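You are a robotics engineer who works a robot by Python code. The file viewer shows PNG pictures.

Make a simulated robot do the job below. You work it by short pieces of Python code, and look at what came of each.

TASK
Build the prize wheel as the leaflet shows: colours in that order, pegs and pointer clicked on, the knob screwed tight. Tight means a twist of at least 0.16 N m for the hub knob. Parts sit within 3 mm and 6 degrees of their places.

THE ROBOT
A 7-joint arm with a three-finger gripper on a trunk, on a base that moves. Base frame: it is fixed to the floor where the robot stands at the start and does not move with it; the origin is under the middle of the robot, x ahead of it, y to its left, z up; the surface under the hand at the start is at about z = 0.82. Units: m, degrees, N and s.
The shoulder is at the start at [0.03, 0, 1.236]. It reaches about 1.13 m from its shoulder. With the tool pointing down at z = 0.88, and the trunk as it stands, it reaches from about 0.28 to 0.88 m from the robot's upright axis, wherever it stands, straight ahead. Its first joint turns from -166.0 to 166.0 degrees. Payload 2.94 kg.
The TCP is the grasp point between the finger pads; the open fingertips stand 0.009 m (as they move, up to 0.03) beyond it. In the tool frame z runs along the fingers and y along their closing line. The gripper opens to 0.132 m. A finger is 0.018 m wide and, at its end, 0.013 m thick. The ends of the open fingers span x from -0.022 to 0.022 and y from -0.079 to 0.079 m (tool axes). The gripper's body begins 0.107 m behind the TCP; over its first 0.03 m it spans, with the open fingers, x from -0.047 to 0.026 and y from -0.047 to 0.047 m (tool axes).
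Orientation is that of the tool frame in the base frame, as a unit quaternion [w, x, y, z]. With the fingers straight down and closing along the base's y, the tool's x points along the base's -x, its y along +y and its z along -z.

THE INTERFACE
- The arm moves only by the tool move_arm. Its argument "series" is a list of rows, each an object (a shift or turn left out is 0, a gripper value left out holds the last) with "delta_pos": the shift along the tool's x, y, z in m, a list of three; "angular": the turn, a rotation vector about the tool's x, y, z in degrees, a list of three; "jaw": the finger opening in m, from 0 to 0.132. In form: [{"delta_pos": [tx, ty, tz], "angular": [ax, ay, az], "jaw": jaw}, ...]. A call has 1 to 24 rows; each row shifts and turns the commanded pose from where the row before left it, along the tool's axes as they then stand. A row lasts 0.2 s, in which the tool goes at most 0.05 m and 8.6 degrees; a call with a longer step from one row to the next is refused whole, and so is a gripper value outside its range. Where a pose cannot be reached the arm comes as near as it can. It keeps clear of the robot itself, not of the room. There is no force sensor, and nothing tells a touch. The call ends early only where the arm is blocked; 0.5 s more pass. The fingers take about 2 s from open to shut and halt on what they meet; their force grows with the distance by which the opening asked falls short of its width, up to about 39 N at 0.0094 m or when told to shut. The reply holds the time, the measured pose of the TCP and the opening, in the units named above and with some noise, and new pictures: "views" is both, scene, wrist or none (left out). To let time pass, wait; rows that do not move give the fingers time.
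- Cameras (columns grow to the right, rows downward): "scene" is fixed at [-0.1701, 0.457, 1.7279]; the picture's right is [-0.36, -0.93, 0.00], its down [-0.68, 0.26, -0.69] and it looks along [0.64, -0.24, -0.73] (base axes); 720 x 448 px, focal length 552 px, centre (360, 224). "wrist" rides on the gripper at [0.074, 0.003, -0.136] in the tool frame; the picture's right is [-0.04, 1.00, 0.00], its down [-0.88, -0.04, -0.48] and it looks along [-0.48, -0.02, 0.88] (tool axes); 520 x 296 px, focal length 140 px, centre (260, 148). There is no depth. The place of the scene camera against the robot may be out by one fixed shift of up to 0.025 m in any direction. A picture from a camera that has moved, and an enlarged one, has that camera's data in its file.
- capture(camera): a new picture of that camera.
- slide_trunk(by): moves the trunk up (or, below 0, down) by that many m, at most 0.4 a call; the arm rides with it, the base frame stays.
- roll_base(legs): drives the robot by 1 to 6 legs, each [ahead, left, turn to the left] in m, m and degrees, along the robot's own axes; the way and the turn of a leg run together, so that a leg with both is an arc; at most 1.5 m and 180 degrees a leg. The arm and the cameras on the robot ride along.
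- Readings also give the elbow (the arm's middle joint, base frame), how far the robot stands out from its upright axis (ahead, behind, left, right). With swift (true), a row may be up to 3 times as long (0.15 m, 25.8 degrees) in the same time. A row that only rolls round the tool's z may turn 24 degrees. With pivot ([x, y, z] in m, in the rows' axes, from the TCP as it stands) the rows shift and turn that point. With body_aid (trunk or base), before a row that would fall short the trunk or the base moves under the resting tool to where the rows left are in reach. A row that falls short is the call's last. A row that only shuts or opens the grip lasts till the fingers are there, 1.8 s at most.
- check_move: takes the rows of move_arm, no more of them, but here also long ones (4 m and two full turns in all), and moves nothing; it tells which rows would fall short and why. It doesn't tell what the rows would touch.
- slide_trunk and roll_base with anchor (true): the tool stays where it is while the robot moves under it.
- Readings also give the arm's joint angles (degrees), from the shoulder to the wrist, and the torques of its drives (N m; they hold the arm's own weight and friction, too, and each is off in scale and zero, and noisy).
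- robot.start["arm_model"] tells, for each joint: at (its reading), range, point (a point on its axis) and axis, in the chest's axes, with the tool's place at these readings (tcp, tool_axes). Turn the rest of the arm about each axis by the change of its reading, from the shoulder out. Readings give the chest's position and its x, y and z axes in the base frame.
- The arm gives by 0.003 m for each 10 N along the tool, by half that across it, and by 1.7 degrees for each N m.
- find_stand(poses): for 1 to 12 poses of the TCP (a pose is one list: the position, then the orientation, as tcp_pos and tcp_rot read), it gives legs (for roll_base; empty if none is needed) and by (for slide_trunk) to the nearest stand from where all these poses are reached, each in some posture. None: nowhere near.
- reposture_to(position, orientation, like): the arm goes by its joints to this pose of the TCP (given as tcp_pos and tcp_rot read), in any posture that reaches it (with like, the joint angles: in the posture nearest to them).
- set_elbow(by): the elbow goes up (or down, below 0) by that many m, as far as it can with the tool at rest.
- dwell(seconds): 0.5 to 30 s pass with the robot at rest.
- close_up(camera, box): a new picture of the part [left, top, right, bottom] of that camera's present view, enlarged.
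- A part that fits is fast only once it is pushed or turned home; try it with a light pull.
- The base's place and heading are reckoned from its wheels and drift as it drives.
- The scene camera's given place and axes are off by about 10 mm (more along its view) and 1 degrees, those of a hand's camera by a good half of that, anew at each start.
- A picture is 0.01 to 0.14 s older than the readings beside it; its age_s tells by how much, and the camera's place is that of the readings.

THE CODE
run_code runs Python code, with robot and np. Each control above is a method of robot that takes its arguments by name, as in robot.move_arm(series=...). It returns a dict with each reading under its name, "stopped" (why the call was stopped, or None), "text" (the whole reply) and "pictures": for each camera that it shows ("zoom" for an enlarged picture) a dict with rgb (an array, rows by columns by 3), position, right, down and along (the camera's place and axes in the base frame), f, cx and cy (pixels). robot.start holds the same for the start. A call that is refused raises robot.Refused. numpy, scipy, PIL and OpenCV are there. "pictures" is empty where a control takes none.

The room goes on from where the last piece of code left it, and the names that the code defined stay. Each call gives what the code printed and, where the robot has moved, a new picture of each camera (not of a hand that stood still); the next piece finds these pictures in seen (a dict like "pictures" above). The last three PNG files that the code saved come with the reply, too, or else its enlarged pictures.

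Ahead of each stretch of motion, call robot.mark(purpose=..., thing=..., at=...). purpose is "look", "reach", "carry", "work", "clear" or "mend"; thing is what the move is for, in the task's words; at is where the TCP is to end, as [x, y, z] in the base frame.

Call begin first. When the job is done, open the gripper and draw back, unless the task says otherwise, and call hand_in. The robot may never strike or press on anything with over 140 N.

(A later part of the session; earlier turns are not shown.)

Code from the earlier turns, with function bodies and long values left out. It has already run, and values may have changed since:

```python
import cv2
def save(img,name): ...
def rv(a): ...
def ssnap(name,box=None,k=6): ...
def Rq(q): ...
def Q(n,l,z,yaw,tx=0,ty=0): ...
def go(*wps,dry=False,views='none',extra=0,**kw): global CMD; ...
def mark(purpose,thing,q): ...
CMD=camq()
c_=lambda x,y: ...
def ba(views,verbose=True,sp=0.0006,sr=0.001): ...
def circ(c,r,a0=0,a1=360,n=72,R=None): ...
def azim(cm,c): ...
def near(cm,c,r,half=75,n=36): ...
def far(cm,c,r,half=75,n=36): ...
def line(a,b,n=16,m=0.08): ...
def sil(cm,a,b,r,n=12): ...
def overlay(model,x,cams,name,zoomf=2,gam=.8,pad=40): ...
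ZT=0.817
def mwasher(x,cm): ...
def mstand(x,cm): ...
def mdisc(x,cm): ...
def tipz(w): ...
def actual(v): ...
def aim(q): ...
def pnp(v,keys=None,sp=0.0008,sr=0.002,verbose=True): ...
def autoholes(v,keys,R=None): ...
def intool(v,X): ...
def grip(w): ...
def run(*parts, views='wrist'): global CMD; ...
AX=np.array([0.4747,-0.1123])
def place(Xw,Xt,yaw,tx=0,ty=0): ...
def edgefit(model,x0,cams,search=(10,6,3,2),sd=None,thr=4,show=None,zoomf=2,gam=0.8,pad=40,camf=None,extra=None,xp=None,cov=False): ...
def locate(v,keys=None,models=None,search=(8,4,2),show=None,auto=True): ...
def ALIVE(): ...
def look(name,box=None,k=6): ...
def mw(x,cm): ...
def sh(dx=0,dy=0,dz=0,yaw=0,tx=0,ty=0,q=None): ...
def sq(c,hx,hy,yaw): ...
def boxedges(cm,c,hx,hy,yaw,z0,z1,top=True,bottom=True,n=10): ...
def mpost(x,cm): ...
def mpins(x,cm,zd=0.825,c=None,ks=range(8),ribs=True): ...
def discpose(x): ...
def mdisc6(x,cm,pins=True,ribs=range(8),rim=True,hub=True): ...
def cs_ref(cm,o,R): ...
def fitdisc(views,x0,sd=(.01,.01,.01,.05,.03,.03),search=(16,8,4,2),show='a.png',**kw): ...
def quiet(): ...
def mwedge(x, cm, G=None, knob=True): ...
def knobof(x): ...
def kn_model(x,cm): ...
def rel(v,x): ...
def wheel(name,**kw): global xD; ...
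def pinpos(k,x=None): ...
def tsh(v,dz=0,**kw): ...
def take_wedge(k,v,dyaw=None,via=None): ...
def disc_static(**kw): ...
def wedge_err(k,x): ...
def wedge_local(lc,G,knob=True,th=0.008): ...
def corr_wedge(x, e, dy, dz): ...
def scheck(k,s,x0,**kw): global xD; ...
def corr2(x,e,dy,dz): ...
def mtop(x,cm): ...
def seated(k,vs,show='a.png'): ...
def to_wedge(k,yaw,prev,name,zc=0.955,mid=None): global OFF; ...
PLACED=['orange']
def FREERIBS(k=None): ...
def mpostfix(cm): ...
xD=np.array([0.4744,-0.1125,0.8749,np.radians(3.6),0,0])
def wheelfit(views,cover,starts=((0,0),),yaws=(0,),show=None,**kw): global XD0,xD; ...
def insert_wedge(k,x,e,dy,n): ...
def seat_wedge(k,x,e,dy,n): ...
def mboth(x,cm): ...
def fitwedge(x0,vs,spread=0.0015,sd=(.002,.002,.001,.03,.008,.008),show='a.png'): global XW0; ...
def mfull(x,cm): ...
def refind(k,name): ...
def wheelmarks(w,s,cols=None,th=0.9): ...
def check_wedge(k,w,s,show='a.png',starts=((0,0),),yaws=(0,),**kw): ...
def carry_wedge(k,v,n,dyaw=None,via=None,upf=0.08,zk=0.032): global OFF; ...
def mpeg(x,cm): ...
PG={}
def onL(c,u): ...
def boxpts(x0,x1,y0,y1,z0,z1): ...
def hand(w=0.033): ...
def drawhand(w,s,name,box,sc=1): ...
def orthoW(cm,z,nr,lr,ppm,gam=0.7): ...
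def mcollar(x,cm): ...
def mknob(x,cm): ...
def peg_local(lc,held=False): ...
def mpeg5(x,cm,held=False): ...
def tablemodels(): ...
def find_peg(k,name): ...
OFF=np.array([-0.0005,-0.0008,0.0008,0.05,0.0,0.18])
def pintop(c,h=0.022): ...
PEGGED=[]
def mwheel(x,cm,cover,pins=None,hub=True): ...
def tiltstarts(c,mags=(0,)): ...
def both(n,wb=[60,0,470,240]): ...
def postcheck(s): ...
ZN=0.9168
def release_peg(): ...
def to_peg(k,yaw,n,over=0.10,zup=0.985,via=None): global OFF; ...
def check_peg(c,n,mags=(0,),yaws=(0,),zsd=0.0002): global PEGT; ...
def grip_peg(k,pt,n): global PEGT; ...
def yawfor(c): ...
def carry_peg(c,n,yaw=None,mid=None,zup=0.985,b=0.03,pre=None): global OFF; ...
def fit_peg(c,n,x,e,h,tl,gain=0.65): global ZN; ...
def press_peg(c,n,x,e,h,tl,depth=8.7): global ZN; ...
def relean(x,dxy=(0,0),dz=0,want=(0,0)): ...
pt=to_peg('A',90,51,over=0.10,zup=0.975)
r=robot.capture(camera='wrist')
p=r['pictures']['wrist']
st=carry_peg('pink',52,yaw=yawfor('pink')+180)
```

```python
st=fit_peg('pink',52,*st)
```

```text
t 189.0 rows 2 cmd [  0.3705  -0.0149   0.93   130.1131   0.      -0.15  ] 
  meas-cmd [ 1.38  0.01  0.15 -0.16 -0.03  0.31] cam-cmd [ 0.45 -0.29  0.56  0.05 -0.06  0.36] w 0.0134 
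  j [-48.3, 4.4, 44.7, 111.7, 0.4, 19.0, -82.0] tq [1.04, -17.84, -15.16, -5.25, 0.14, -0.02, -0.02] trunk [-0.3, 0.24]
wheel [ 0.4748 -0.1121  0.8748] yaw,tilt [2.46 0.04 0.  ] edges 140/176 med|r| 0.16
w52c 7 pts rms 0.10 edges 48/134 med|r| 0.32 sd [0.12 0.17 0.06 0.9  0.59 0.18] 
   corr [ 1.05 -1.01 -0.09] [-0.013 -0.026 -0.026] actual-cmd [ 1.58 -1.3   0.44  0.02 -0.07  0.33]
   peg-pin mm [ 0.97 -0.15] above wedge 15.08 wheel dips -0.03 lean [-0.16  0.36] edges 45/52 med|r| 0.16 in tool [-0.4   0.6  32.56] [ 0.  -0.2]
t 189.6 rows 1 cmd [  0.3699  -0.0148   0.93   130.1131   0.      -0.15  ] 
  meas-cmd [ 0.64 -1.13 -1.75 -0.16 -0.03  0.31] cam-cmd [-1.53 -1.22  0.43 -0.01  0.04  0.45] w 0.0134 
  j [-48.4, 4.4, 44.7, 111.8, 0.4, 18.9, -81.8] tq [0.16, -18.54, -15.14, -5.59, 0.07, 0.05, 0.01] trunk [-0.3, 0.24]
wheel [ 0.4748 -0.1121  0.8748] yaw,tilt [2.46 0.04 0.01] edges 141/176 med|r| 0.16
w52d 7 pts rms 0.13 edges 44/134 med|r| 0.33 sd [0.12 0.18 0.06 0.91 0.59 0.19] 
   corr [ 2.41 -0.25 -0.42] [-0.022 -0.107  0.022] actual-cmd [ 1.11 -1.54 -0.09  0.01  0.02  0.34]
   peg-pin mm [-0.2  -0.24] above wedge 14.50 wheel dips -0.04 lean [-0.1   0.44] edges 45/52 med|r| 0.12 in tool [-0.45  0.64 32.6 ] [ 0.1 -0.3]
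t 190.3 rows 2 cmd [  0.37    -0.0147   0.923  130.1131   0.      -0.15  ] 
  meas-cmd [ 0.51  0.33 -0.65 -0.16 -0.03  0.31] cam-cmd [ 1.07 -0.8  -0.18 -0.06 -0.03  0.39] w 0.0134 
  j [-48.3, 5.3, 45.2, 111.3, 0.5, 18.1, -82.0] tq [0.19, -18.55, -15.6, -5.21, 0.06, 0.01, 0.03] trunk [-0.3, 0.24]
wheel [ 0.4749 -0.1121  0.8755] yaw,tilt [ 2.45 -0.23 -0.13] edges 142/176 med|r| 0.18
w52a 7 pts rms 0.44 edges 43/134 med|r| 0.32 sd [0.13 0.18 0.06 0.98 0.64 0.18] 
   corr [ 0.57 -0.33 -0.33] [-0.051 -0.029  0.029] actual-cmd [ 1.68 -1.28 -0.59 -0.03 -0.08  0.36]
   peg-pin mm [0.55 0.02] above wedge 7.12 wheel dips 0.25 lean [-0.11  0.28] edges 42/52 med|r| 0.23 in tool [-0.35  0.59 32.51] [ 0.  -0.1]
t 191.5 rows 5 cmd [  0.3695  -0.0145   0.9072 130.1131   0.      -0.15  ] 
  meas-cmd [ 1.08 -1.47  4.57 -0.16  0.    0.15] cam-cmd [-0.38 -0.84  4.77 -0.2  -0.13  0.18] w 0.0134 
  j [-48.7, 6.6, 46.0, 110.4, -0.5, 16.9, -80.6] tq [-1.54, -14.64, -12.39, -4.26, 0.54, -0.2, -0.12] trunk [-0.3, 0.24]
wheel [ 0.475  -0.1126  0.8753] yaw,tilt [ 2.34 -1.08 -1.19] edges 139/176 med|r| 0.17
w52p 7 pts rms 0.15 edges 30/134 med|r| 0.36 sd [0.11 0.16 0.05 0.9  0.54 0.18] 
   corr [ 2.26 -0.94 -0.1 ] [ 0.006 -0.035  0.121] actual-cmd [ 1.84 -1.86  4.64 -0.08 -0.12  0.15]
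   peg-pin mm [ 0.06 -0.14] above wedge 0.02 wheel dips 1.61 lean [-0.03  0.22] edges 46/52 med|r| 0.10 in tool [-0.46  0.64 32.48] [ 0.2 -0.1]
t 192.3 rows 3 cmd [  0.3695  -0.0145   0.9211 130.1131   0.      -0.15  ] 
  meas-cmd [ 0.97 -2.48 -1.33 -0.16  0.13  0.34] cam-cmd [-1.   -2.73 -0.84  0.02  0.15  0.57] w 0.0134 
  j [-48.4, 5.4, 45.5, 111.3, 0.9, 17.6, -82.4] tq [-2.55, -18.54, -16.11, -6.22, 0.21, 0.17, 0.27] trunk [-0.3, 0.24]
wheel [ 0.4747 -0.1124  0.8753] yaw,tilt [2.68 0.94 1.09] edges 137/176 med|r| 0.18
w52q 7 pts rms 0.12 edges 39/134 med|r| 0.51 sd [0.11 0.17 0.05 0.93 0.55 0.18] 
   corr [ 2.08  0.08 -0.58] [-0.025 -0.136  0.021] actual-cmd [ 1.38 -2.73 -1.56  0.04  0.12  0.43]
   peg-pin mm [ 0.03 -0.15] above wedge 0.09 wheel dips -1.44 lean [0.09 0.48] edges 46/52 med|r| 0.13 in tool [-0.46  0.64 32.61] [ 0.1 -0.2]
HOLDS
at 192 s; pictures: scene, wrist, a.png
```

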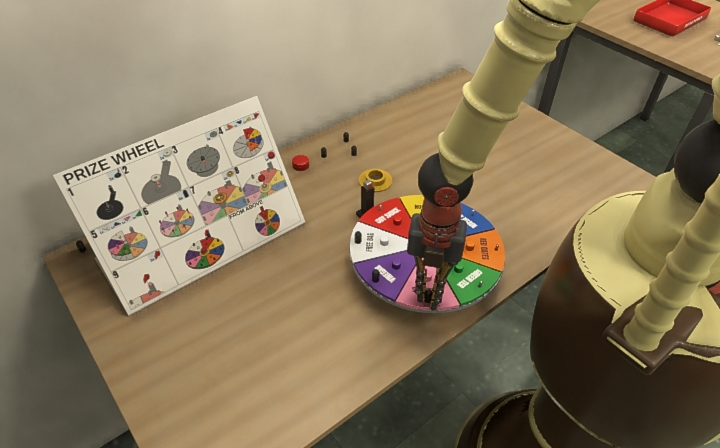

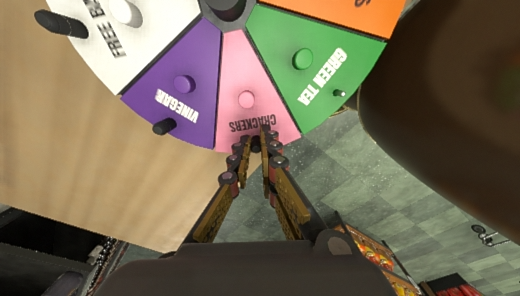

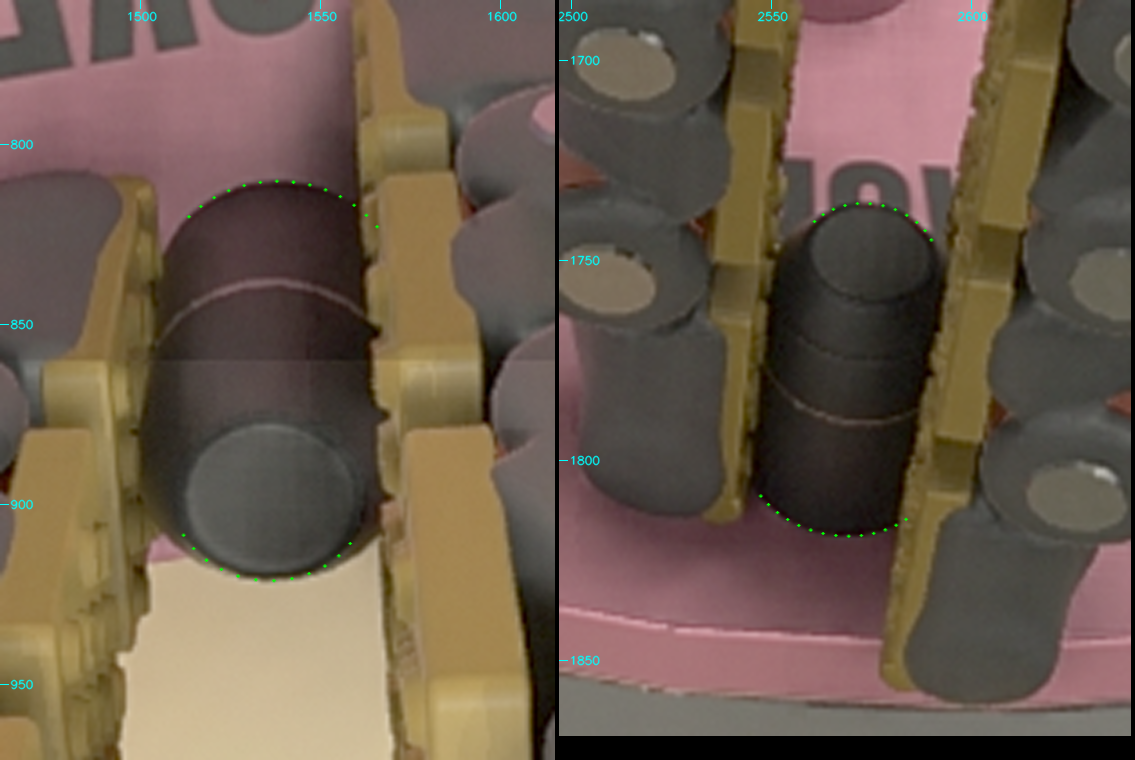

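```python
PEGGED.append('pink');release_peg()
pt=to_peg('E',120,53,over=0.12)
```

```text
t 193.6 rows 3 cmd [  0.3695  -0.0145   0.9159 130.1131   0.      -0.15  ] 
  meas-cmd [-0.26 -1.05 -0.53 -0.05 -0.03  0.31] cam-cmd [-0.85 -2.19  0.56  0.05 -0.1   0.38] w 0.0299 
  j [-48.5, 5.9, 45.6, 111.0, 0.3, 17.5, -81.7] tq [0.14, -17.65, -15.43, -4.74, 0.06, 0.21, -0.04] trunk [-0.3, 0.24]
t 198.4 rows 22 cmd [  0.8705  -0.2271   0.8542 119.95     0.05    -0.18  ] 
  meas-cmd [-2.89 -0.75 -2.1   0.08  0.02  0.27] cam-cmd [-4.67  0.63 -1.62  0.07  0.07  0.24] w 0.0299 
  j [-6.0, 56.6, 21.9, 52.4, 0.2, 48.7, -114.0] tq [0.29, -37.92, -22.52, -11.3, -0.03, 0.05, 0.01] trunk [-0.3, 0.24]
w53 0 pts rms 0.00 edges 279/438 med|r| 0.19 sd [0.12 0.09 0.11 0.59 0.56 0.32] 
   corr [ 1.81 -0.94 -0.06] [-0.022 -0.006  0.059] actual-cmd [-2.91 -0.4  -1.71  0.13  0.05  0.24]
  peg shift [ 0.04 -0.03] edges 44/46 med|r| 0.11 in tool mm [ 1.85 -1.81 35.49]
wheel [ 0.4745 -0.1121  0.8746] yaw,tilt [2.76 0.11 0.04] edges 189/193 med|r| 0.15
at 198 s; pictures: scene, wrist, a.png, b.png
```

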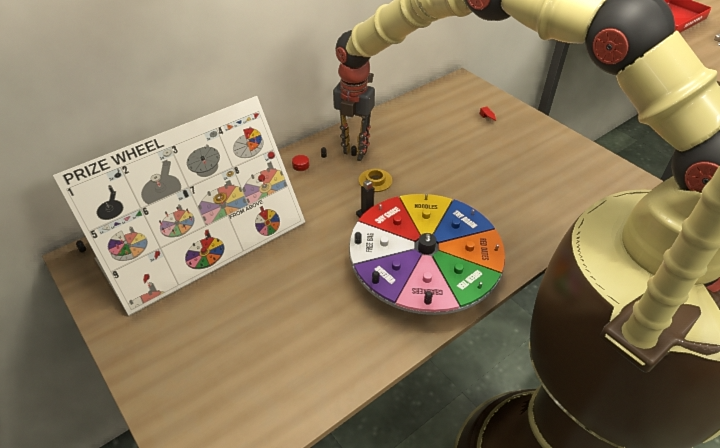

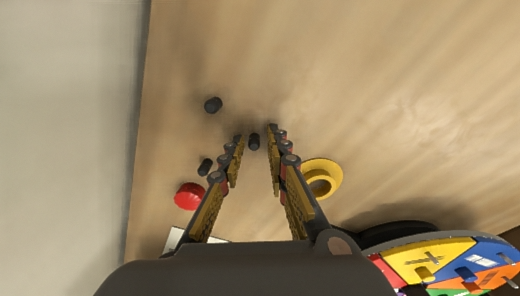

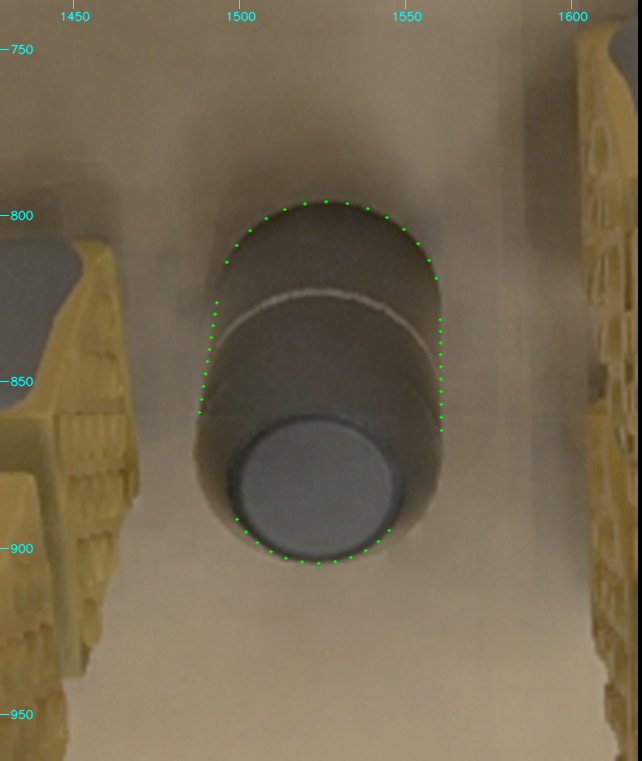

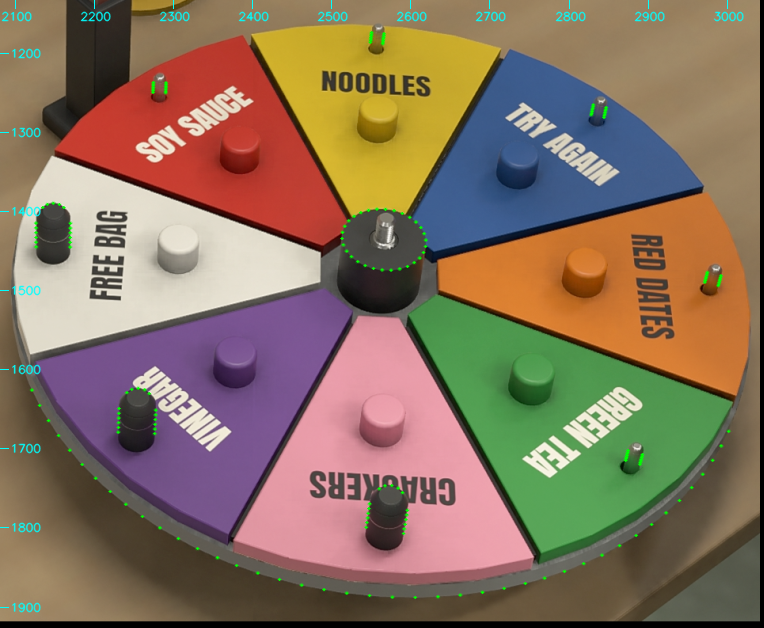

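```python
q=place(pintop('green')+[0,0,0.004],[0,0,0.033],122)
go(sh(0,0,130),q+[0,0,0.036,0,0,0],q+[0,0,-0.025,0,0,0],dry=True)
if grip_peg('E',pt,53) and np.degrees(np.hypot(*PEGT[1][:2]))<1.5:
    st=carry_peg('green',54,yaw=122)
```

```text
18 rows: every row is in reach
t 199.7 rows 2 cmd [  0.8729  -0.2274   0.8523 119.95     0.05    -0.18  ] 
  meas-cmd [-0.85 -1.62 -2.01 -0.03 -0.07  0.34] cam-cmd [-2.69 -1.35 -2.01  0.15 -0.    0.42] w 0.0136 
  j [-5.9, 57.5, 21.5, 51.5, 0.1, 49.2, -114.0] tq [-0.22, -37.84, -21.63, -11.2, 0.05, 0.01, 0.05] trunk [-0.3, 0.24]
w53g 0 pts rms 0.00 edges 271/392 med|r| 0.13 sd [0.14 0.11 0.13 0.69 0.63 0.35] 
   corr [0.77 0.28 0.31] [ 0.013 -0.054  0.008] actual-cmd [-1.8  -1.05 -1.72  0.16  0.01  0.37]
   gripped: in tool [-0.3   0.57 33.59] [-0.4 -0. ] edges 21/26 med|r| 0.09
t 204.9 rows 21 cmd [  0.3338  -0.1182   0.934  121.95     0.      -0.15  ] 
  meas-cmd [ 0.56 -1.37 -2.11  0.03  0.02 -0.01] cam-cmd [-0.11 -0.33 -0.36  0.14 -0.11  0.1 ] w 0.0131 
  j [-40.5, -6.2, 49.1, 124.5, -0.5, 12.3, -80.8] tq [0.34, -11.99, -12.74, -4.15, -0.1, 0.02, 0.11] trunk [-0.3, 0.24]
wheel [ 0.4745 -0.1121  0.8746] yaw,tilt [2.76 0.11 0.03] edges 152/179 med|r| 0.13
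w54 7 pts rms 0.19 edges 80/137 med|r| 0.28 sd [0.11 0.15 0.13 0.64 0.5  0.35] 
   corr [ 0.77 -1.31  0.17] [-0.036 -0.046 -0.091] actual-cmd [ 0.87 -1.67 -0.26  0.05 -0.15  0.06]
   peg-pin mm [ 1.32 -0.87] above wedge 17.17 wheel dips -0.02 lean [-0.51 -0.53] edges 50/52 med|r| 0.20 in tool [-0.38  0.53 33.87] [-0.5  0.2]
at 205 s; pictures: scene, wrist, b.png, a.png
```

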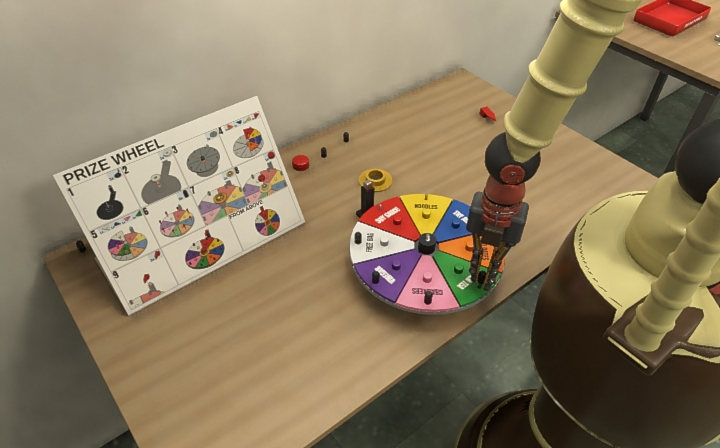

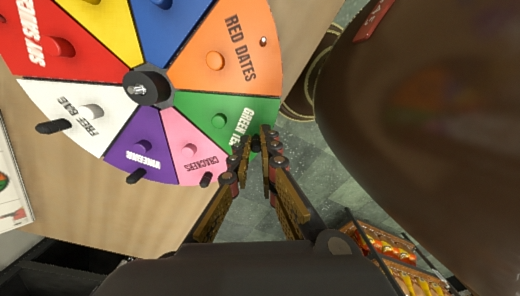

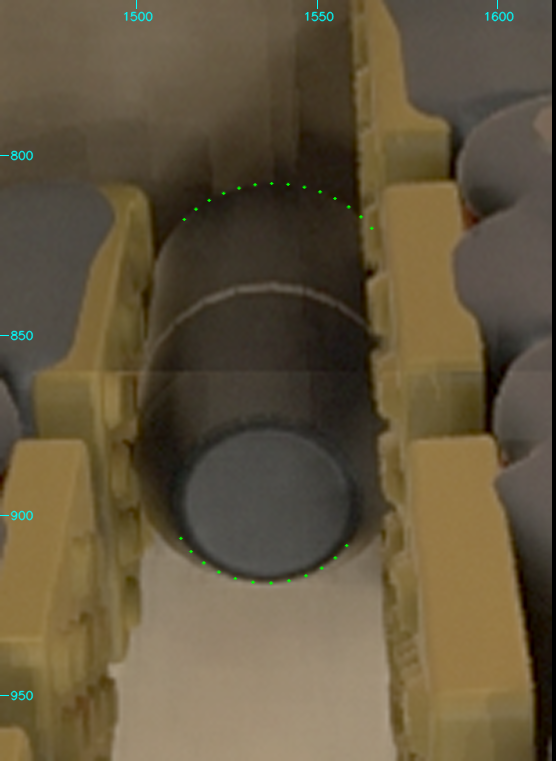

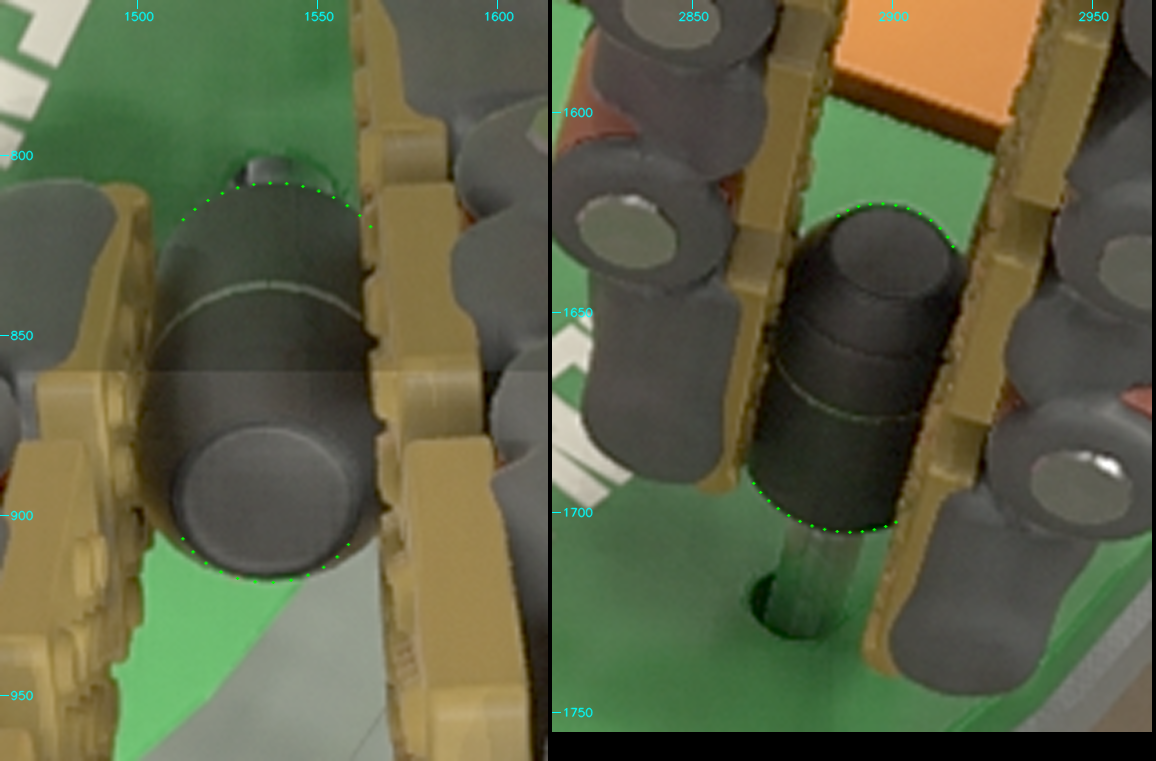

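```python
st=fit_peg('green',54,*st,gain=0.75)
```

```text
t 206.3 rows 1 cmd [  0.3328  -0.1175   0.9321 121.95     0.      -0.15  ] 
  meas-cmd [-1.28  0.65 -0.14  0.03  0.02 -0.01] cam-cmd [-2.45 -0.86  0.4   0.21 -0.03  0.1 ] w 0.0131 
  j [-40.8, -6.1, 49.2, 124.5, -0.5, 12.1, -80.4] tq [-0.18, -12.92, -13.06, -3.5, 0.01, 0.19, 0.09] trunk [-0.3, 0.24]
wheel [ 0.4745 -0.1121  0.8747] yaw,tilt [2.76 0.11 0.03] edges 151/179 med|r| 0.13
w54c 7 pts rms 0.21 edges 75/137 med|r| 0.35 sd [0.13 0.16 0.14 0.68 0.58 0.34] 
   corr [ 2.15 -0.46  0.19] [-0.042 -0.068 -0.106] actual-cmd [-0.02 -1.35  0.5   0.1  -0.07  0.03]
   peg-pin mm [-0.55  0.18] above wedge 15.96 wheel dips -0.03 lean [-0.49 -0.47] edges 50/52 med|r| 0.25 in tool [-0.42  0.52 33.95] [-0.5  0.1]
t 207.1 rows 3 cmd [  0.3331  -0.1176   0.9237 121.95     0.      -0.15  ] 
  meas-cmd [-0.29 -1.23 -0.27  0.03  0.02 -0.01] cam-cmd [-1.17 -0.55  0.7   0.14 -0.07  0.09] w 0.0131 
  j [-40.8, -5.0, 50.1, 123.7, -0.6, 11.0, -80.4] tq [-0.04, -13.06, -12.76, -3.93, -0.08, -0.02, 0.06] trunk [-0.3, 0.24]
wheel [ 0.4745 -0.1121  0.8746] yaw,tilt [2.76 0.11 0.03] edges 149/179 med|r| 0.12
w54a 6 pts rms 0.21 edges 76/137 med|r| 0.29 sd [0.11 0.14 0.12 0.61 0.51 0.34] 
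   corr [ 1.23 -0.65 -0.28] [-0.083 -0.001 -0.093] actual-cmd [ 0.17 -1.34  0.33  0.04 -0.16  0.09]
   peg-pin mm [-0.1   0.01] above wedge 7.44 wheel dips -0.02 lean [-0.48 -0.34] edges 45/52 med|r| 0.24 in tool [-0.39  0.52 33.86] [-0.4  0.1]
t 208.3 rows 5 cmd [  0.3328  -0.1176   0.9075 121.95     0.      -0.15  ] 
  meas-cmd [ 0.34 -0.7   5.06  0.14  0.13 -0.24] cam-cmd [-1.   -0.23  5.    0.09  0.09 -0.26] w 0.0131 
  j [-40.8, -3.8, 51.4, 122.8, -1.3, 9.1, -79.7] tq [0.04, -8.33, -8.74, -2.4, -0.08, 0.05, 0.12] trunk [-0.3, 0.24]
wheel [ 0.4749 -0.1122  0.8752] yaw,tilt [ 2.67  0.21 -1.62] edges 148/179 med|r| 0.12
w54p 5 pts rms 0.21 edges 76/137 med|r| 0.31 sd [0.1  0.12 0.12 0.56 0.55 0.31] 
   corr [ 1.78 -0.88  0.75] [-0.077 -0.002 -0.027] actual-cmd [ 0.81 -1.28  5.65  0.06  0.01 -0.26]
   peg-pin mm [ 0.14 -0.08] above wedge 0.20 wheel dips 1.63 lean [-0.33 -0.49] edges 51/52 med|r| 0.13 in tool [-0.33  0.64 33.77] [-0.3 -0.1]
t 209.2 rows 3 cmd [  0.3328  -0.1176   0.9214 121.95     0.      -0.15  ] 
  meas-cmd [ 0.3  -2.16 -0.04  0.03 -0.09  0.22] cam-cmd [-0.41 -1.92  0.23  0.13  0.05  0.32] w 0.0131 
  j [-40.4, -4.7, 50.3, 123.6, 0.5, 10.6, -81.9] tq [-1.09, -12.58, -12.71, -2.32, -0.1, 0.7, 0.12] trunk [-0.3, 0.24]
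wheel [ 0.4747 -0.1127  0.8749] yaw,tilt [ 3.06 -0.31  1.39] edges 149/179 med|r| 0.10
w54q 5 pts rms 0.23 edges 73/137 med|r| 0.25 sd [0.12 0.13 0.12 0.58 0.58 0.36] 
   corr [ 1.64 -0.55 -1.09] [-0.062 -0.08   0.014] actual-cmd [ 1.41 -2.63 -0.98  0.15 -0.01  0.24]
   peg-pin mm [ 0.13 -0.15] above wedge 0.37 wheel dips -1.40 lean [-0.51  0.31] edges 49/52 med|r| 0.14 in tool [-0.29  0.73 33.75] [-0.3 -0.4]
HOLDS
at 209 s; pictures: scene, wrist, a.png
```

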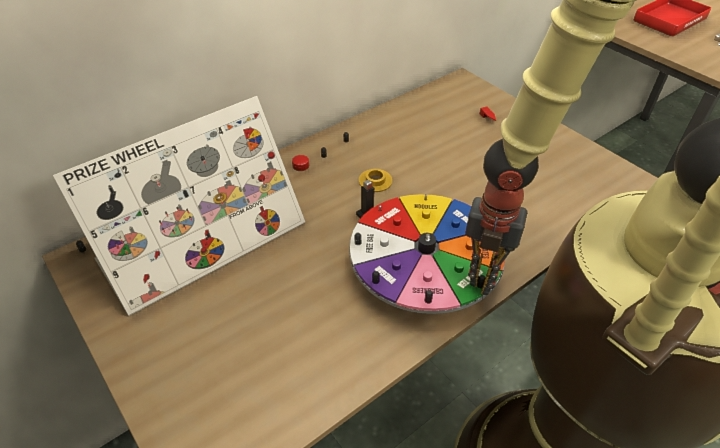

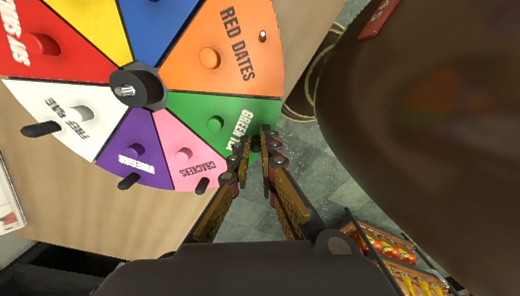

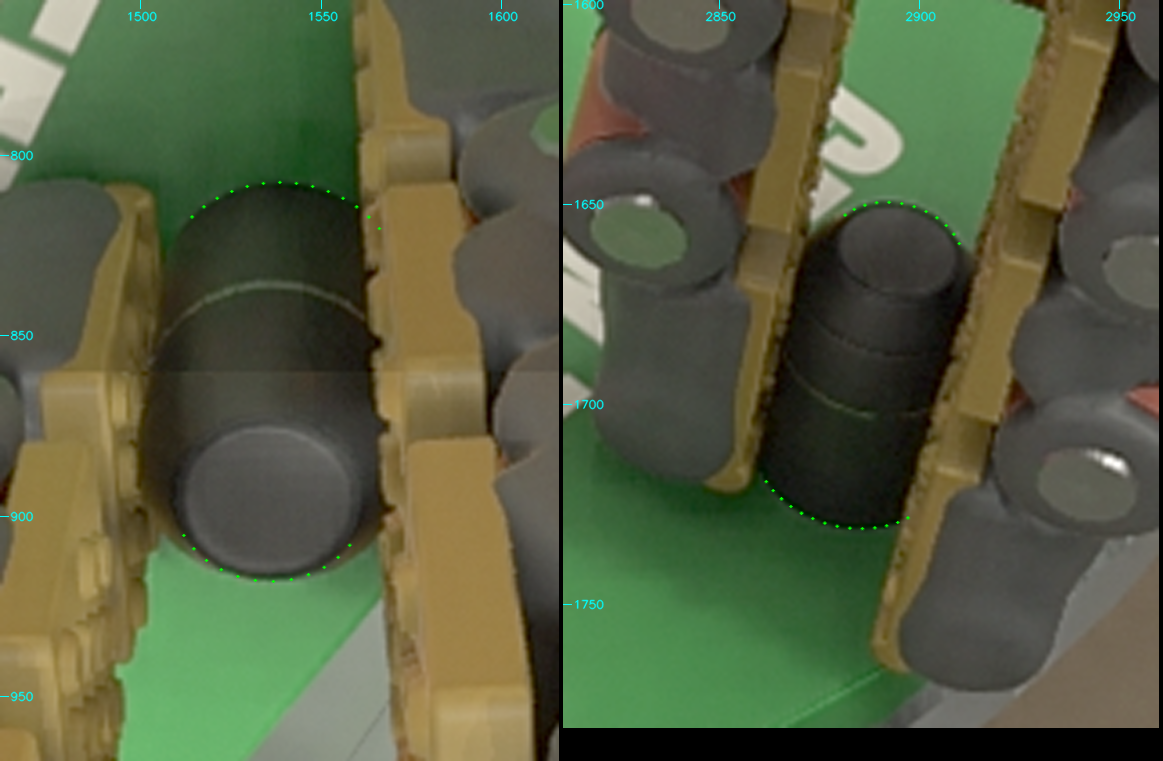

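```python
def release_turn(dth):
    q=CMD.copy();q[2]=ZN
    Rz=rv([0,0,np.radians(dth)]);c=np.r_[AX,0];q[:3]=c+Rz@(q[:3]-c);q[3]+=dth
    mark('clear','peg',sh(0,0,50,q=q))
    run([dict(q=q,v=0.02)],0.030)
    xD[3]+=np.radians(dth)
PEGGED.append('green');release_turn(-3.0)
pt=to_peg('F',105,55,over=0.12)
```

```text
t 210.7 rows 4 cmd [  0.3327  -0.1102   0.9162 118.95     0.      -0.15  ] 
  meas-cmd [ 1.1  -1.64 -1.54 -0.05 -0.09  0.22] cam-cmd [-1.18 -2.74  1.07  0.21 -0.11  0.21] w 0.0303 
  j [-41.5, -3.6, 50.6, 122.5, -0.1, 10.4, -77.3] tq [-0.29, -13.16, -13.72, -4.05, 0.05, 0.18, 0.04] trunk [-0.3, 0.24]
t 215.9 rows 23 cmd [  0.9302  -0.2466   0.8542 104.95     0.05    -0.18  ] 
  meas-cmd [-0.59 -2.74 -3.2   0.25 -0.05  0.18] cam-cmd [-0.74 -2.75 -2.61  0.31 -0.02  0.38] w 0.0303 
  j [-4.0, 69.8, 13.4, 37.5, 0.1, 59.0, -101.0] tq [0.16, -39.17, -22.88, -12.87, 0.01, 0.06, 0.01] trunk [-0.3, 0.24]
w55 0 pts rms 0.00 edges 291/392 med|r| 0.14 sd [0.12 0.1  0.16 0.52 0.55 0.39] 
   corr [-0.3   0.01 -0.09] [ 0.029  0.002 -0.075] actual-cmd [-0.96 -2.65 -2.66  0.23  0.01  0.39]
  peg shift [0.03 0.01] edges 43/46 med|r| 0.13 in tool mm [-1.41 -1.01 34.54]
wheel [ 0.4744 -0.1123  0.8747] yaw,tilt [0.43 0.11 0.08] edges 194/196 med|r| 0.14
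at 216 s; pictures: scene, wrist, a.png, b.png
```

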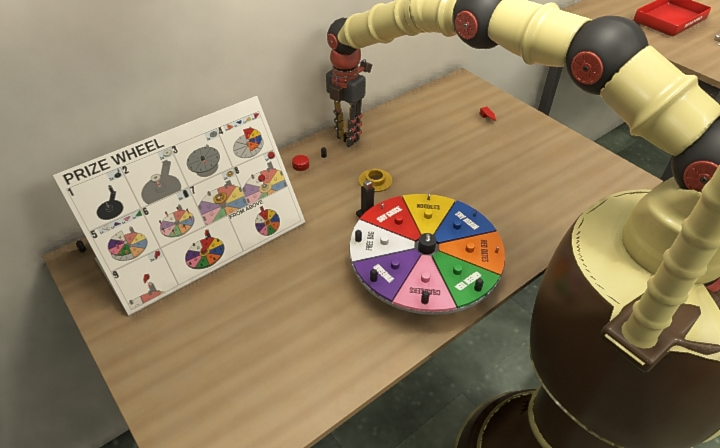

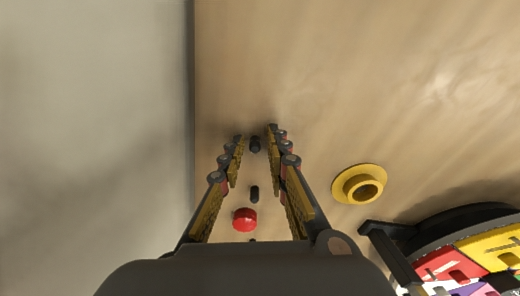

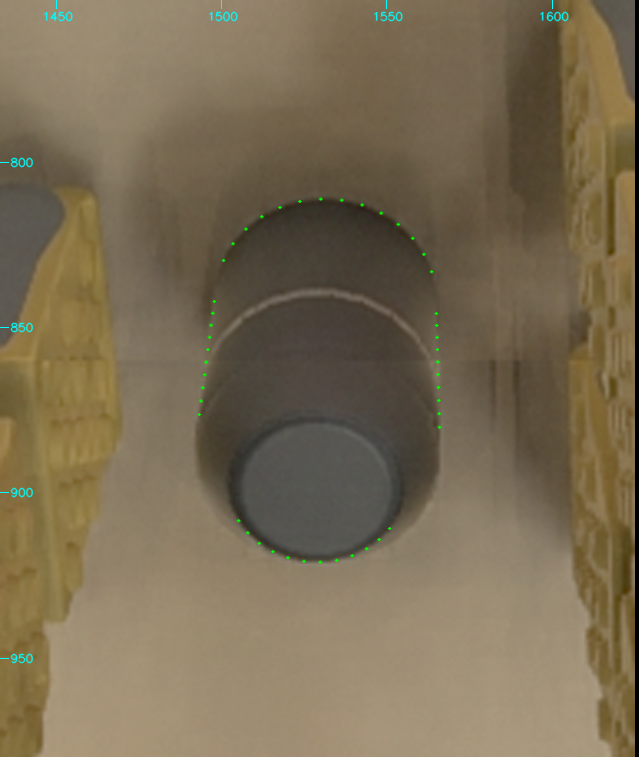

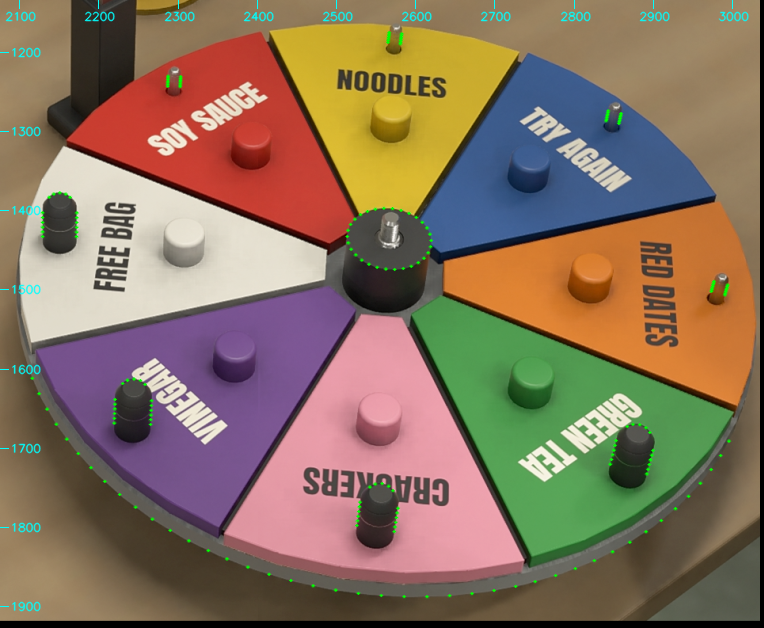

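```python
q=place(pintop('orange')+[0,0,0.004],[0,0,0.033],121.5)
go(sh(0,0,130),q+[0,0,0.036,0,0,0],q+[0,0,-0.025,0,0,0],dry=True)
OFFW=np.array([0.0003,-0.0013,0.0002,0.05,-0.05,0.12])
if grip_peg('F',pt,55) and np.degrees(np.hypot(*PEGT[1][:2]))<1.5:
    st=carry_peg('orange',56,yaw=121.5)
```

```text
18 rows: every row is in reach
t 217.8 rows 2 cmd [  0.9311  -0.2452   0.8533 104.95     0.05    -0.18  ] 
  meas-cmd [-0.06 -2.43 -2.56  0.25 -0.13  0.26] cam-cmd [-1.48 -2.59 -2.    0.24 -0.07  0.46] w 0.0139 
  j [-4.1, 70.9, 11.2, 38.7, 0.1, 59.0, -100.9] tq [-0.16, -40.53, -22.94, -13.02, -0.09, 0.17, -0.03] trunk [-0.3, 0.24]
w55g 0 pts rms 0.00 edges 248/346 med|r| 0.14 sd [0.18 0.16 0.16 0.59 0.63 0.63] 
   corr [ 0.44 -0.06 -0.13] [-0.006 -0.003 -0.026] actual-cmd [-1.   -2.65 -2.14  0.21 -0.08  0.46]
   gripped: in tool [-0.67  0.96 34.12] [-0.2 -1.7] edges 20/26 med|r| 0.13
at 218 s; pictures: scene, wrist, b.png
```

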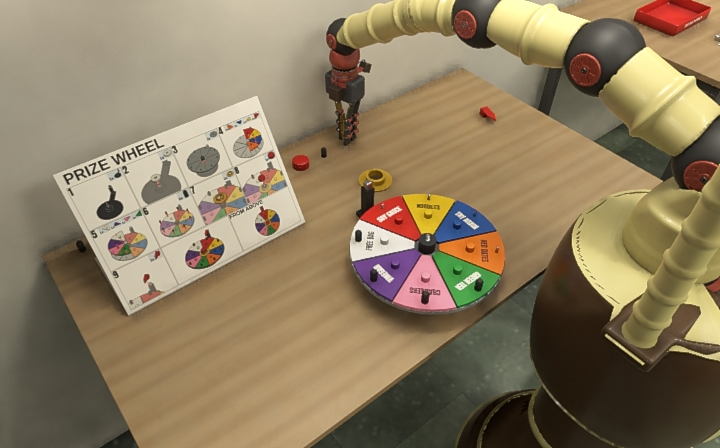

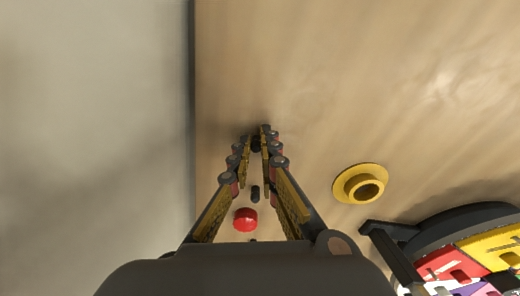

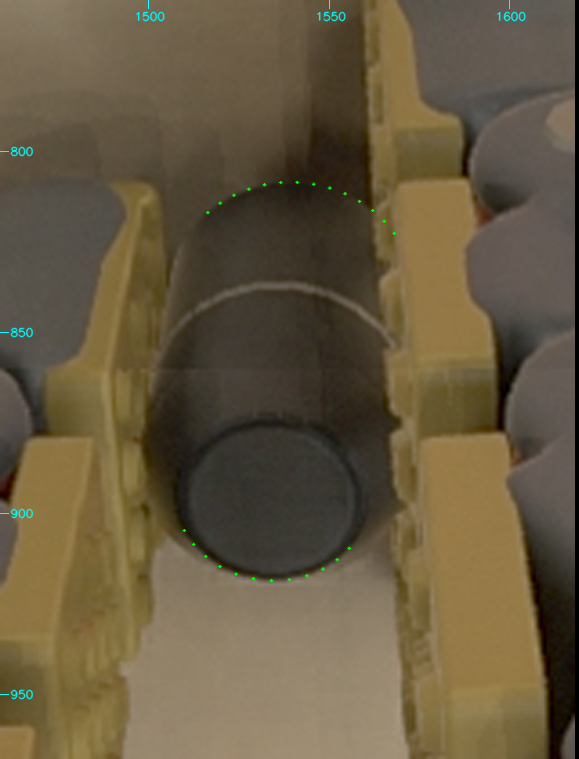

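```python
def carry_peg2(c,n,yaw,gain=0.5,mid=None,zup=0.985,b=0.03,pre=None):
    global OFF
    OFF=OFFW.copy()
    R0=Rq(Q(0,0,0,yaw));ax=R0@PEGT[1]   # peg's up axis with an upright hand
    t=gain*np.degrees([ax[1],-ax[0]])
    q=place(pintop(c)+[0,0,0.004],PEGT[0],yaw,*t)
    print('tilt',t,'peg axis then',(Rq(q)@PEGT[1]).round(4))
    mark('carry','peg',q);up=CMD.copy();up[2]=zup
    run((pre or [dict(q=up,v=0.16,b=b)])+(mid or [])+[dict(q=aim(q+[0,0,0.036,0,0,0]),b=0.015),dict(q=aim(q),v=0.06)])
    both(n);return check_peg(c,n)
st=carry_peg2('orange',56,121.5,gain=0.5)
```

```text
tilt [ 0.5231 -0.6866] peg axis then [0.012  0.0091 0.9999]
t 223.1 rows 21 cmd [  0.3753  -0.2125   0.9345 121.45     0.5731  -0.8066] 
  meas-cmd [ 0.05 -0.3   1.36  0.02 -0.1   0.29] cam-cmd [-1.67 -0.66  0.36  0.11 -0.1   0.43] w 0.0139 
  j [-19.5, -6.2, 47.5, 127.7, 2.1, 10.2, -103.8] tq [-0.16, -11.65, -12.51, -4.3, 0.08, -0.03, 0.0] trunk [-0.3, 0.24]
wheel [ 0.4744 -0.1123  0.8747] yaw,tilt [0.43 0.11 0.08] edges 180/182 med|r| 0.13
w56 14 pts rms 0.26 edges 64/140 med|r| 0.90 sd [0.09 0.08 0.12 0.4  0.41 0.21] 
   corr [ 2.43 -1.47  0.56] [ 0.083  0.053 -0.011] actual-cmd [ 0.65 -1.93  1.05  0.1  -0.02  0.48]
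   peg-pin mm [ 0.16 -0.32] above wedge 18.42 wheel dips 0.02 lean [-0.66  0.61] edges 47/52 med|r| 0.26 in tool [-0.91  0.8  34.53] [-0.5 -1.4]
at 223 s; pictures: scene, wrist, a.png
```

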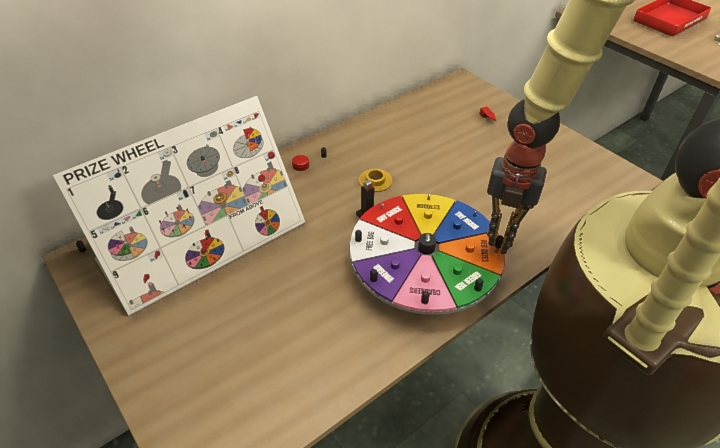

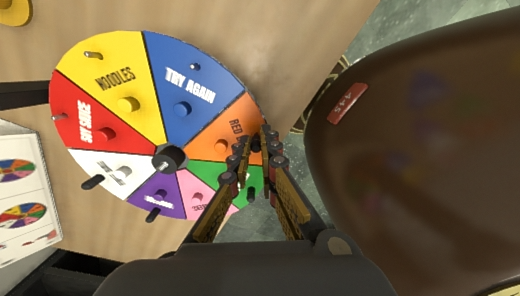

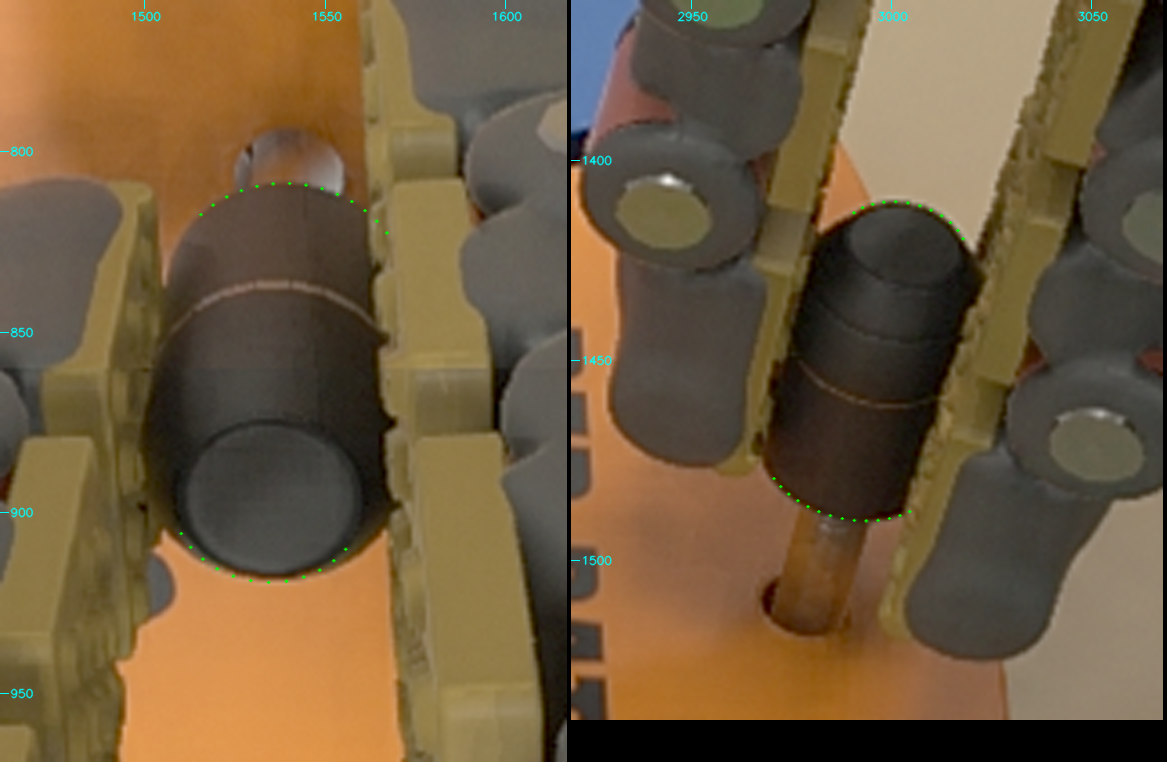

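```python
st=fit_peg('orange',56,*st)
```

```text
t 224.2 rows 3 cmd [  0.3752  -0.2123   0.9236 121.45     0.5731  -0.8066] 
  meas-cmd [-0.54 -3.29  0.88  0.02 -0.01  0.22] cam-cmd [-1.01 -1.6   1.73  0.09  0.03  0.27] w 0.0139 
  j [-19.3, -5.2, 48.7, 126.9, 2.8, 8.6, -104.7] tq [0.16, -12.72, -12.46, -1.7, -0.11, 0.3, 0.11] trunk [-0.3, 0.24]
wheel [ 0.4743 -0.1123  0.8747] yaw,tilt [0.58 0.13 0.06] edges 180/182 med|r| 0.13
w56a 13 pts rms 0.14 edges 67/140 med|r| 0.92 sd [0.08 0.08 0.11 0.4  0.38 0.21] 
   corr [ 1.87 -1.57 -0.04] [0.045 0.117 0.008] actual-cmd [ 0.57 -3.07  1.81  0.1   0.07  0.38]
   peg-pin mm [-0.15 -1.01] above wedge 8.42 wheel dips 0.05 lean [-0.49  0.46] edges 48/52 med|r| 0.20 in tool [-0.83  0.83 34.46] [-0.5 -1.4]
t 225.6 rows 5 cmd [  0.375   -0.2121   0.9065 121.45     0.5731  -0.8066] 
  meas-cmd [ 0.1  -0.91  6.5   0.17 -0.01  0.22] cam-cmd [-1.53 -0.51  6.31  0.13 -0.08  0.25] w 0.0139 
  j [-19.7, -3.5, 50.2, 125.4, 3.4, 7.0, -105.0] tq [-0.18, -8.34, -8.77, -3.0, -0.01, -0.42, 0.07] trunk [-0.3, 0.24]
wheel [ 0.4748 -0.1121  0.8753] yaw,tilt [-0.08  1.32 -1.15] edges 180/182 med|r| 0.11
w56p 10 pts rms 0.26 edges 53/140 med|r| 0.91 sd [0.09 0.07 0.11 0.38 0.45 0.24] 
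   corr [ 2.05 -1.32  0.43] [0.129 0.137 0.049] actual-cmd [ 0.14 -1.56  6.97  0.18  0.05  0.38]
   peg-pin mm [ 0.09 -0.52] above wedge 0.04 wheel dips 1.74 lean [-0.41  0.41] edges 47/52 med|r| 0.15 in tool [-0.86  0.77 34.49] [-0.4 -1.3]
t 226.6 rows 3 cmd [  0.375   -0.2121   0.9204 121.45     0.5731  -0.8066] 
  meas-cmd [ 1.03 -0.26 -0.1   0.06 -0.39  0.67] cam-cmd [-1.37 -0.84 -0.23  0.14 -0.34  0.66] w 0.0139 
  j [-19.7, -4.2, 49.0, 126.3, 1.4, 8.4, -103.1] tq [0.62, -13.35, -13.49, -3.04, -0.03, 0.15, 0.03] trunk [-0.3, 0.24]
wheel [ 0.4746 -0.1127  0.8749] yaw,tilt [ 0.26 -0.6   0.94] edges 180/182 med|r| 0.11
w56q 13 pts rms 0.14 edges 60/140 med|r| 0.97 sd [0.08 0.07 0.1  0.37 0.36 0.2 ] 
   corr [ 2.58 -1.75 -0.2 ] [0.099 0.033 0.061] actual-cmd [ 1.07 -2.39 -0.3   0.2  -0.24  0.69]
   peg-pin mm [ 0.21 -0.66] above wedge 0.03 wheel dips -1.09 lean [-0.65  0.62] edges 48/52 med|r| 0.12 in tool [-0.81  0.78 34.45] [-0.5 -1.1]
HOLDS
at 227 s; pictures: scene, wrist, a.png
```

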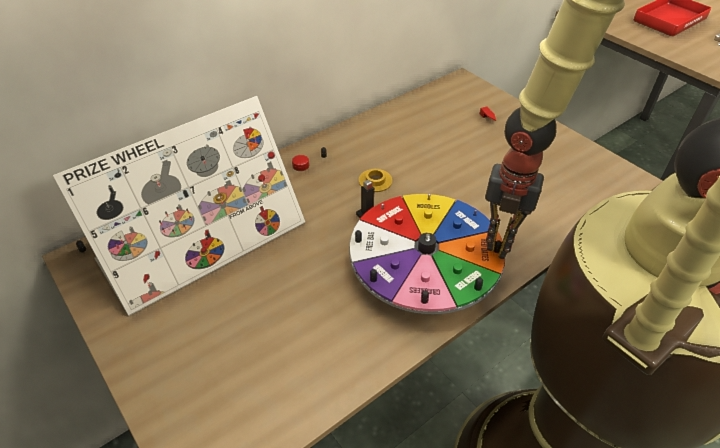

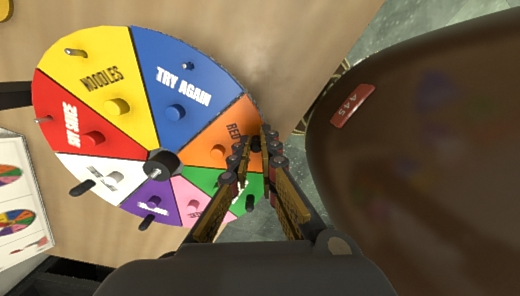

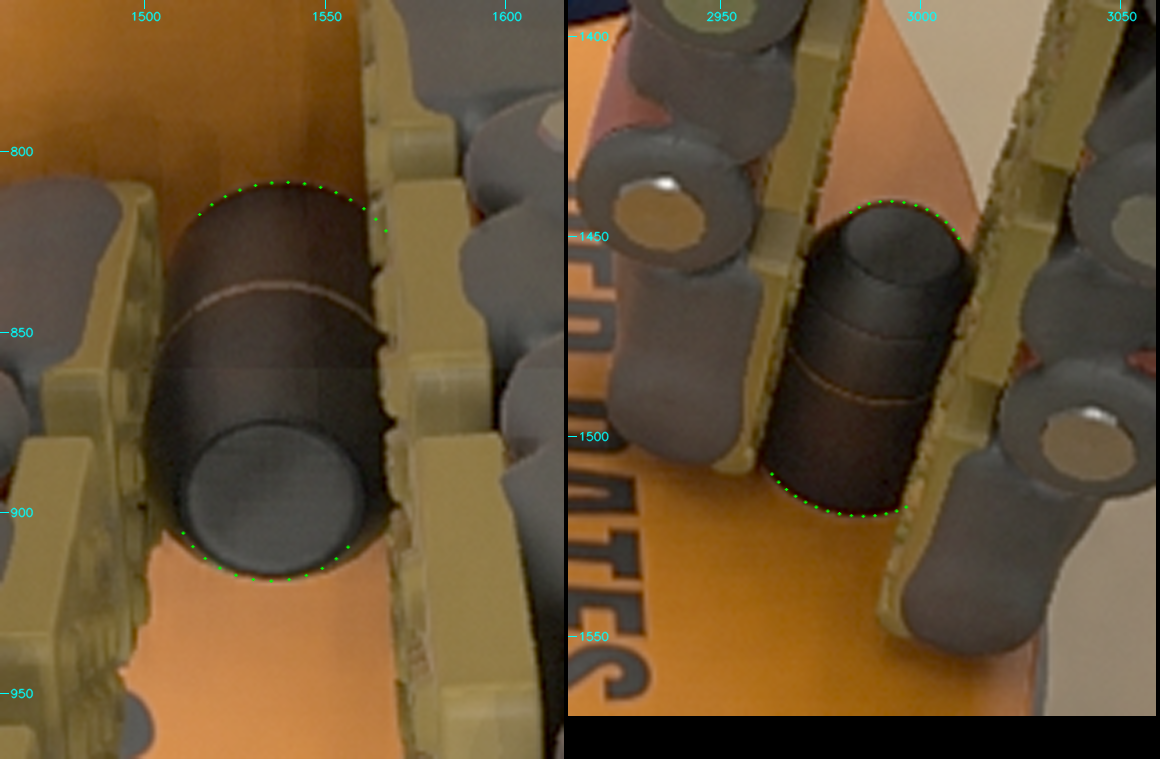

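```python
PEGGED.append('orange');release_peg()
PG0={k:v.copy() for k,v in PG.items()}
def to_peg(k,yaw,n,over=0.10,zup=0.985,via=None,off=(-0.0012,-0.0015,-0.0008,0.15,-0.03,0.3),tilt=(0,0)):
    global OFF
    OFF=np.array(off)
    q=place([*PG[k][:2],ZT],[0,0.0006,0.0365],yaw,*tilt);mark('reach','peg',q)
    up=CMD.copy();up[2]=zup
    run([dict(q=up,v=0.15,b=0.025)]+(via or [])+[dict(q=aim(q+[0,0,over,0,0,0]),b=0.025),dict(q=aim(q),v=0.1)])
    look('w%d'%n,[60,0,470,240]);pt=find_peg(k,'w%d'%n)
    ssnap('s%d'%n,[335,175,520,320]);wheelfit(['s%d'%n],PLACED,yaws=(-3,0,3),show='b.png');return pt
pt=to_peg('D',110,57,over=0.12)
```

```text
t 227.7 rows 3 cmd [  0.375   -0.2121   0.9152 121.45     0.5731  -0.8066] 
  meas-cmd [ 0.6  -0.97  0.4  -0.08 -0.03  0.38] cam-cmd [-0.28 -1.    1.22 -0.01 -0.11  0.48] w 0.0296 
  j [-19.5, -3.9, 49.6, 125.9, 2.6, 7.6, -104.3] tq [0.79, -13.44, -12.77, -2.0, 0.14, -0.09, 0.0] trunk [-0.3, 0.24]
t 233.2 rows 22 cmd [  0.9146  -0.16     0.8543 109.85     0.03    -0.3   ] 
  meas-cmd [-1.49 -1.65 -1.2   0.27 -0.11  0.38] cam-cmd [-3.42 -0.45 -1.15  0.29 -0.03  0.44] w 0.0296 
  j [-10.3, 68.4, 13.4, 40.1, 0.0, 57.8, -99.7] tq [-0.39, -39.73, -22.82, -12.44, -0.07, 0.14, 0.12] trunk [-0.3, 0.24]
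w57 0 pts rms 0.00 edges 271/346 med|r| 0.13 sd [0.13 0.11 0.12 0.53 0.64 0.33] 
   corr [ 1.56 -0.73  0.82] [-0.046  0.01   0.023] actual-cmd [-1.91 -1.3  -0.38  0.31 -0.08  0.45]
  peg shift [ 0.09 -0.03] edges 37/46 med|r| 0.19 in tool mm [ 0.49 -0.18 36.91]
wheel [ 0.4744 -0.1127  0.8747] yaw,tilt [0.38 0.06 0.1 ] edges 196/199 med|r| 0.13
at 233 s; pictures: scene, wrist, a.png, b.png
```

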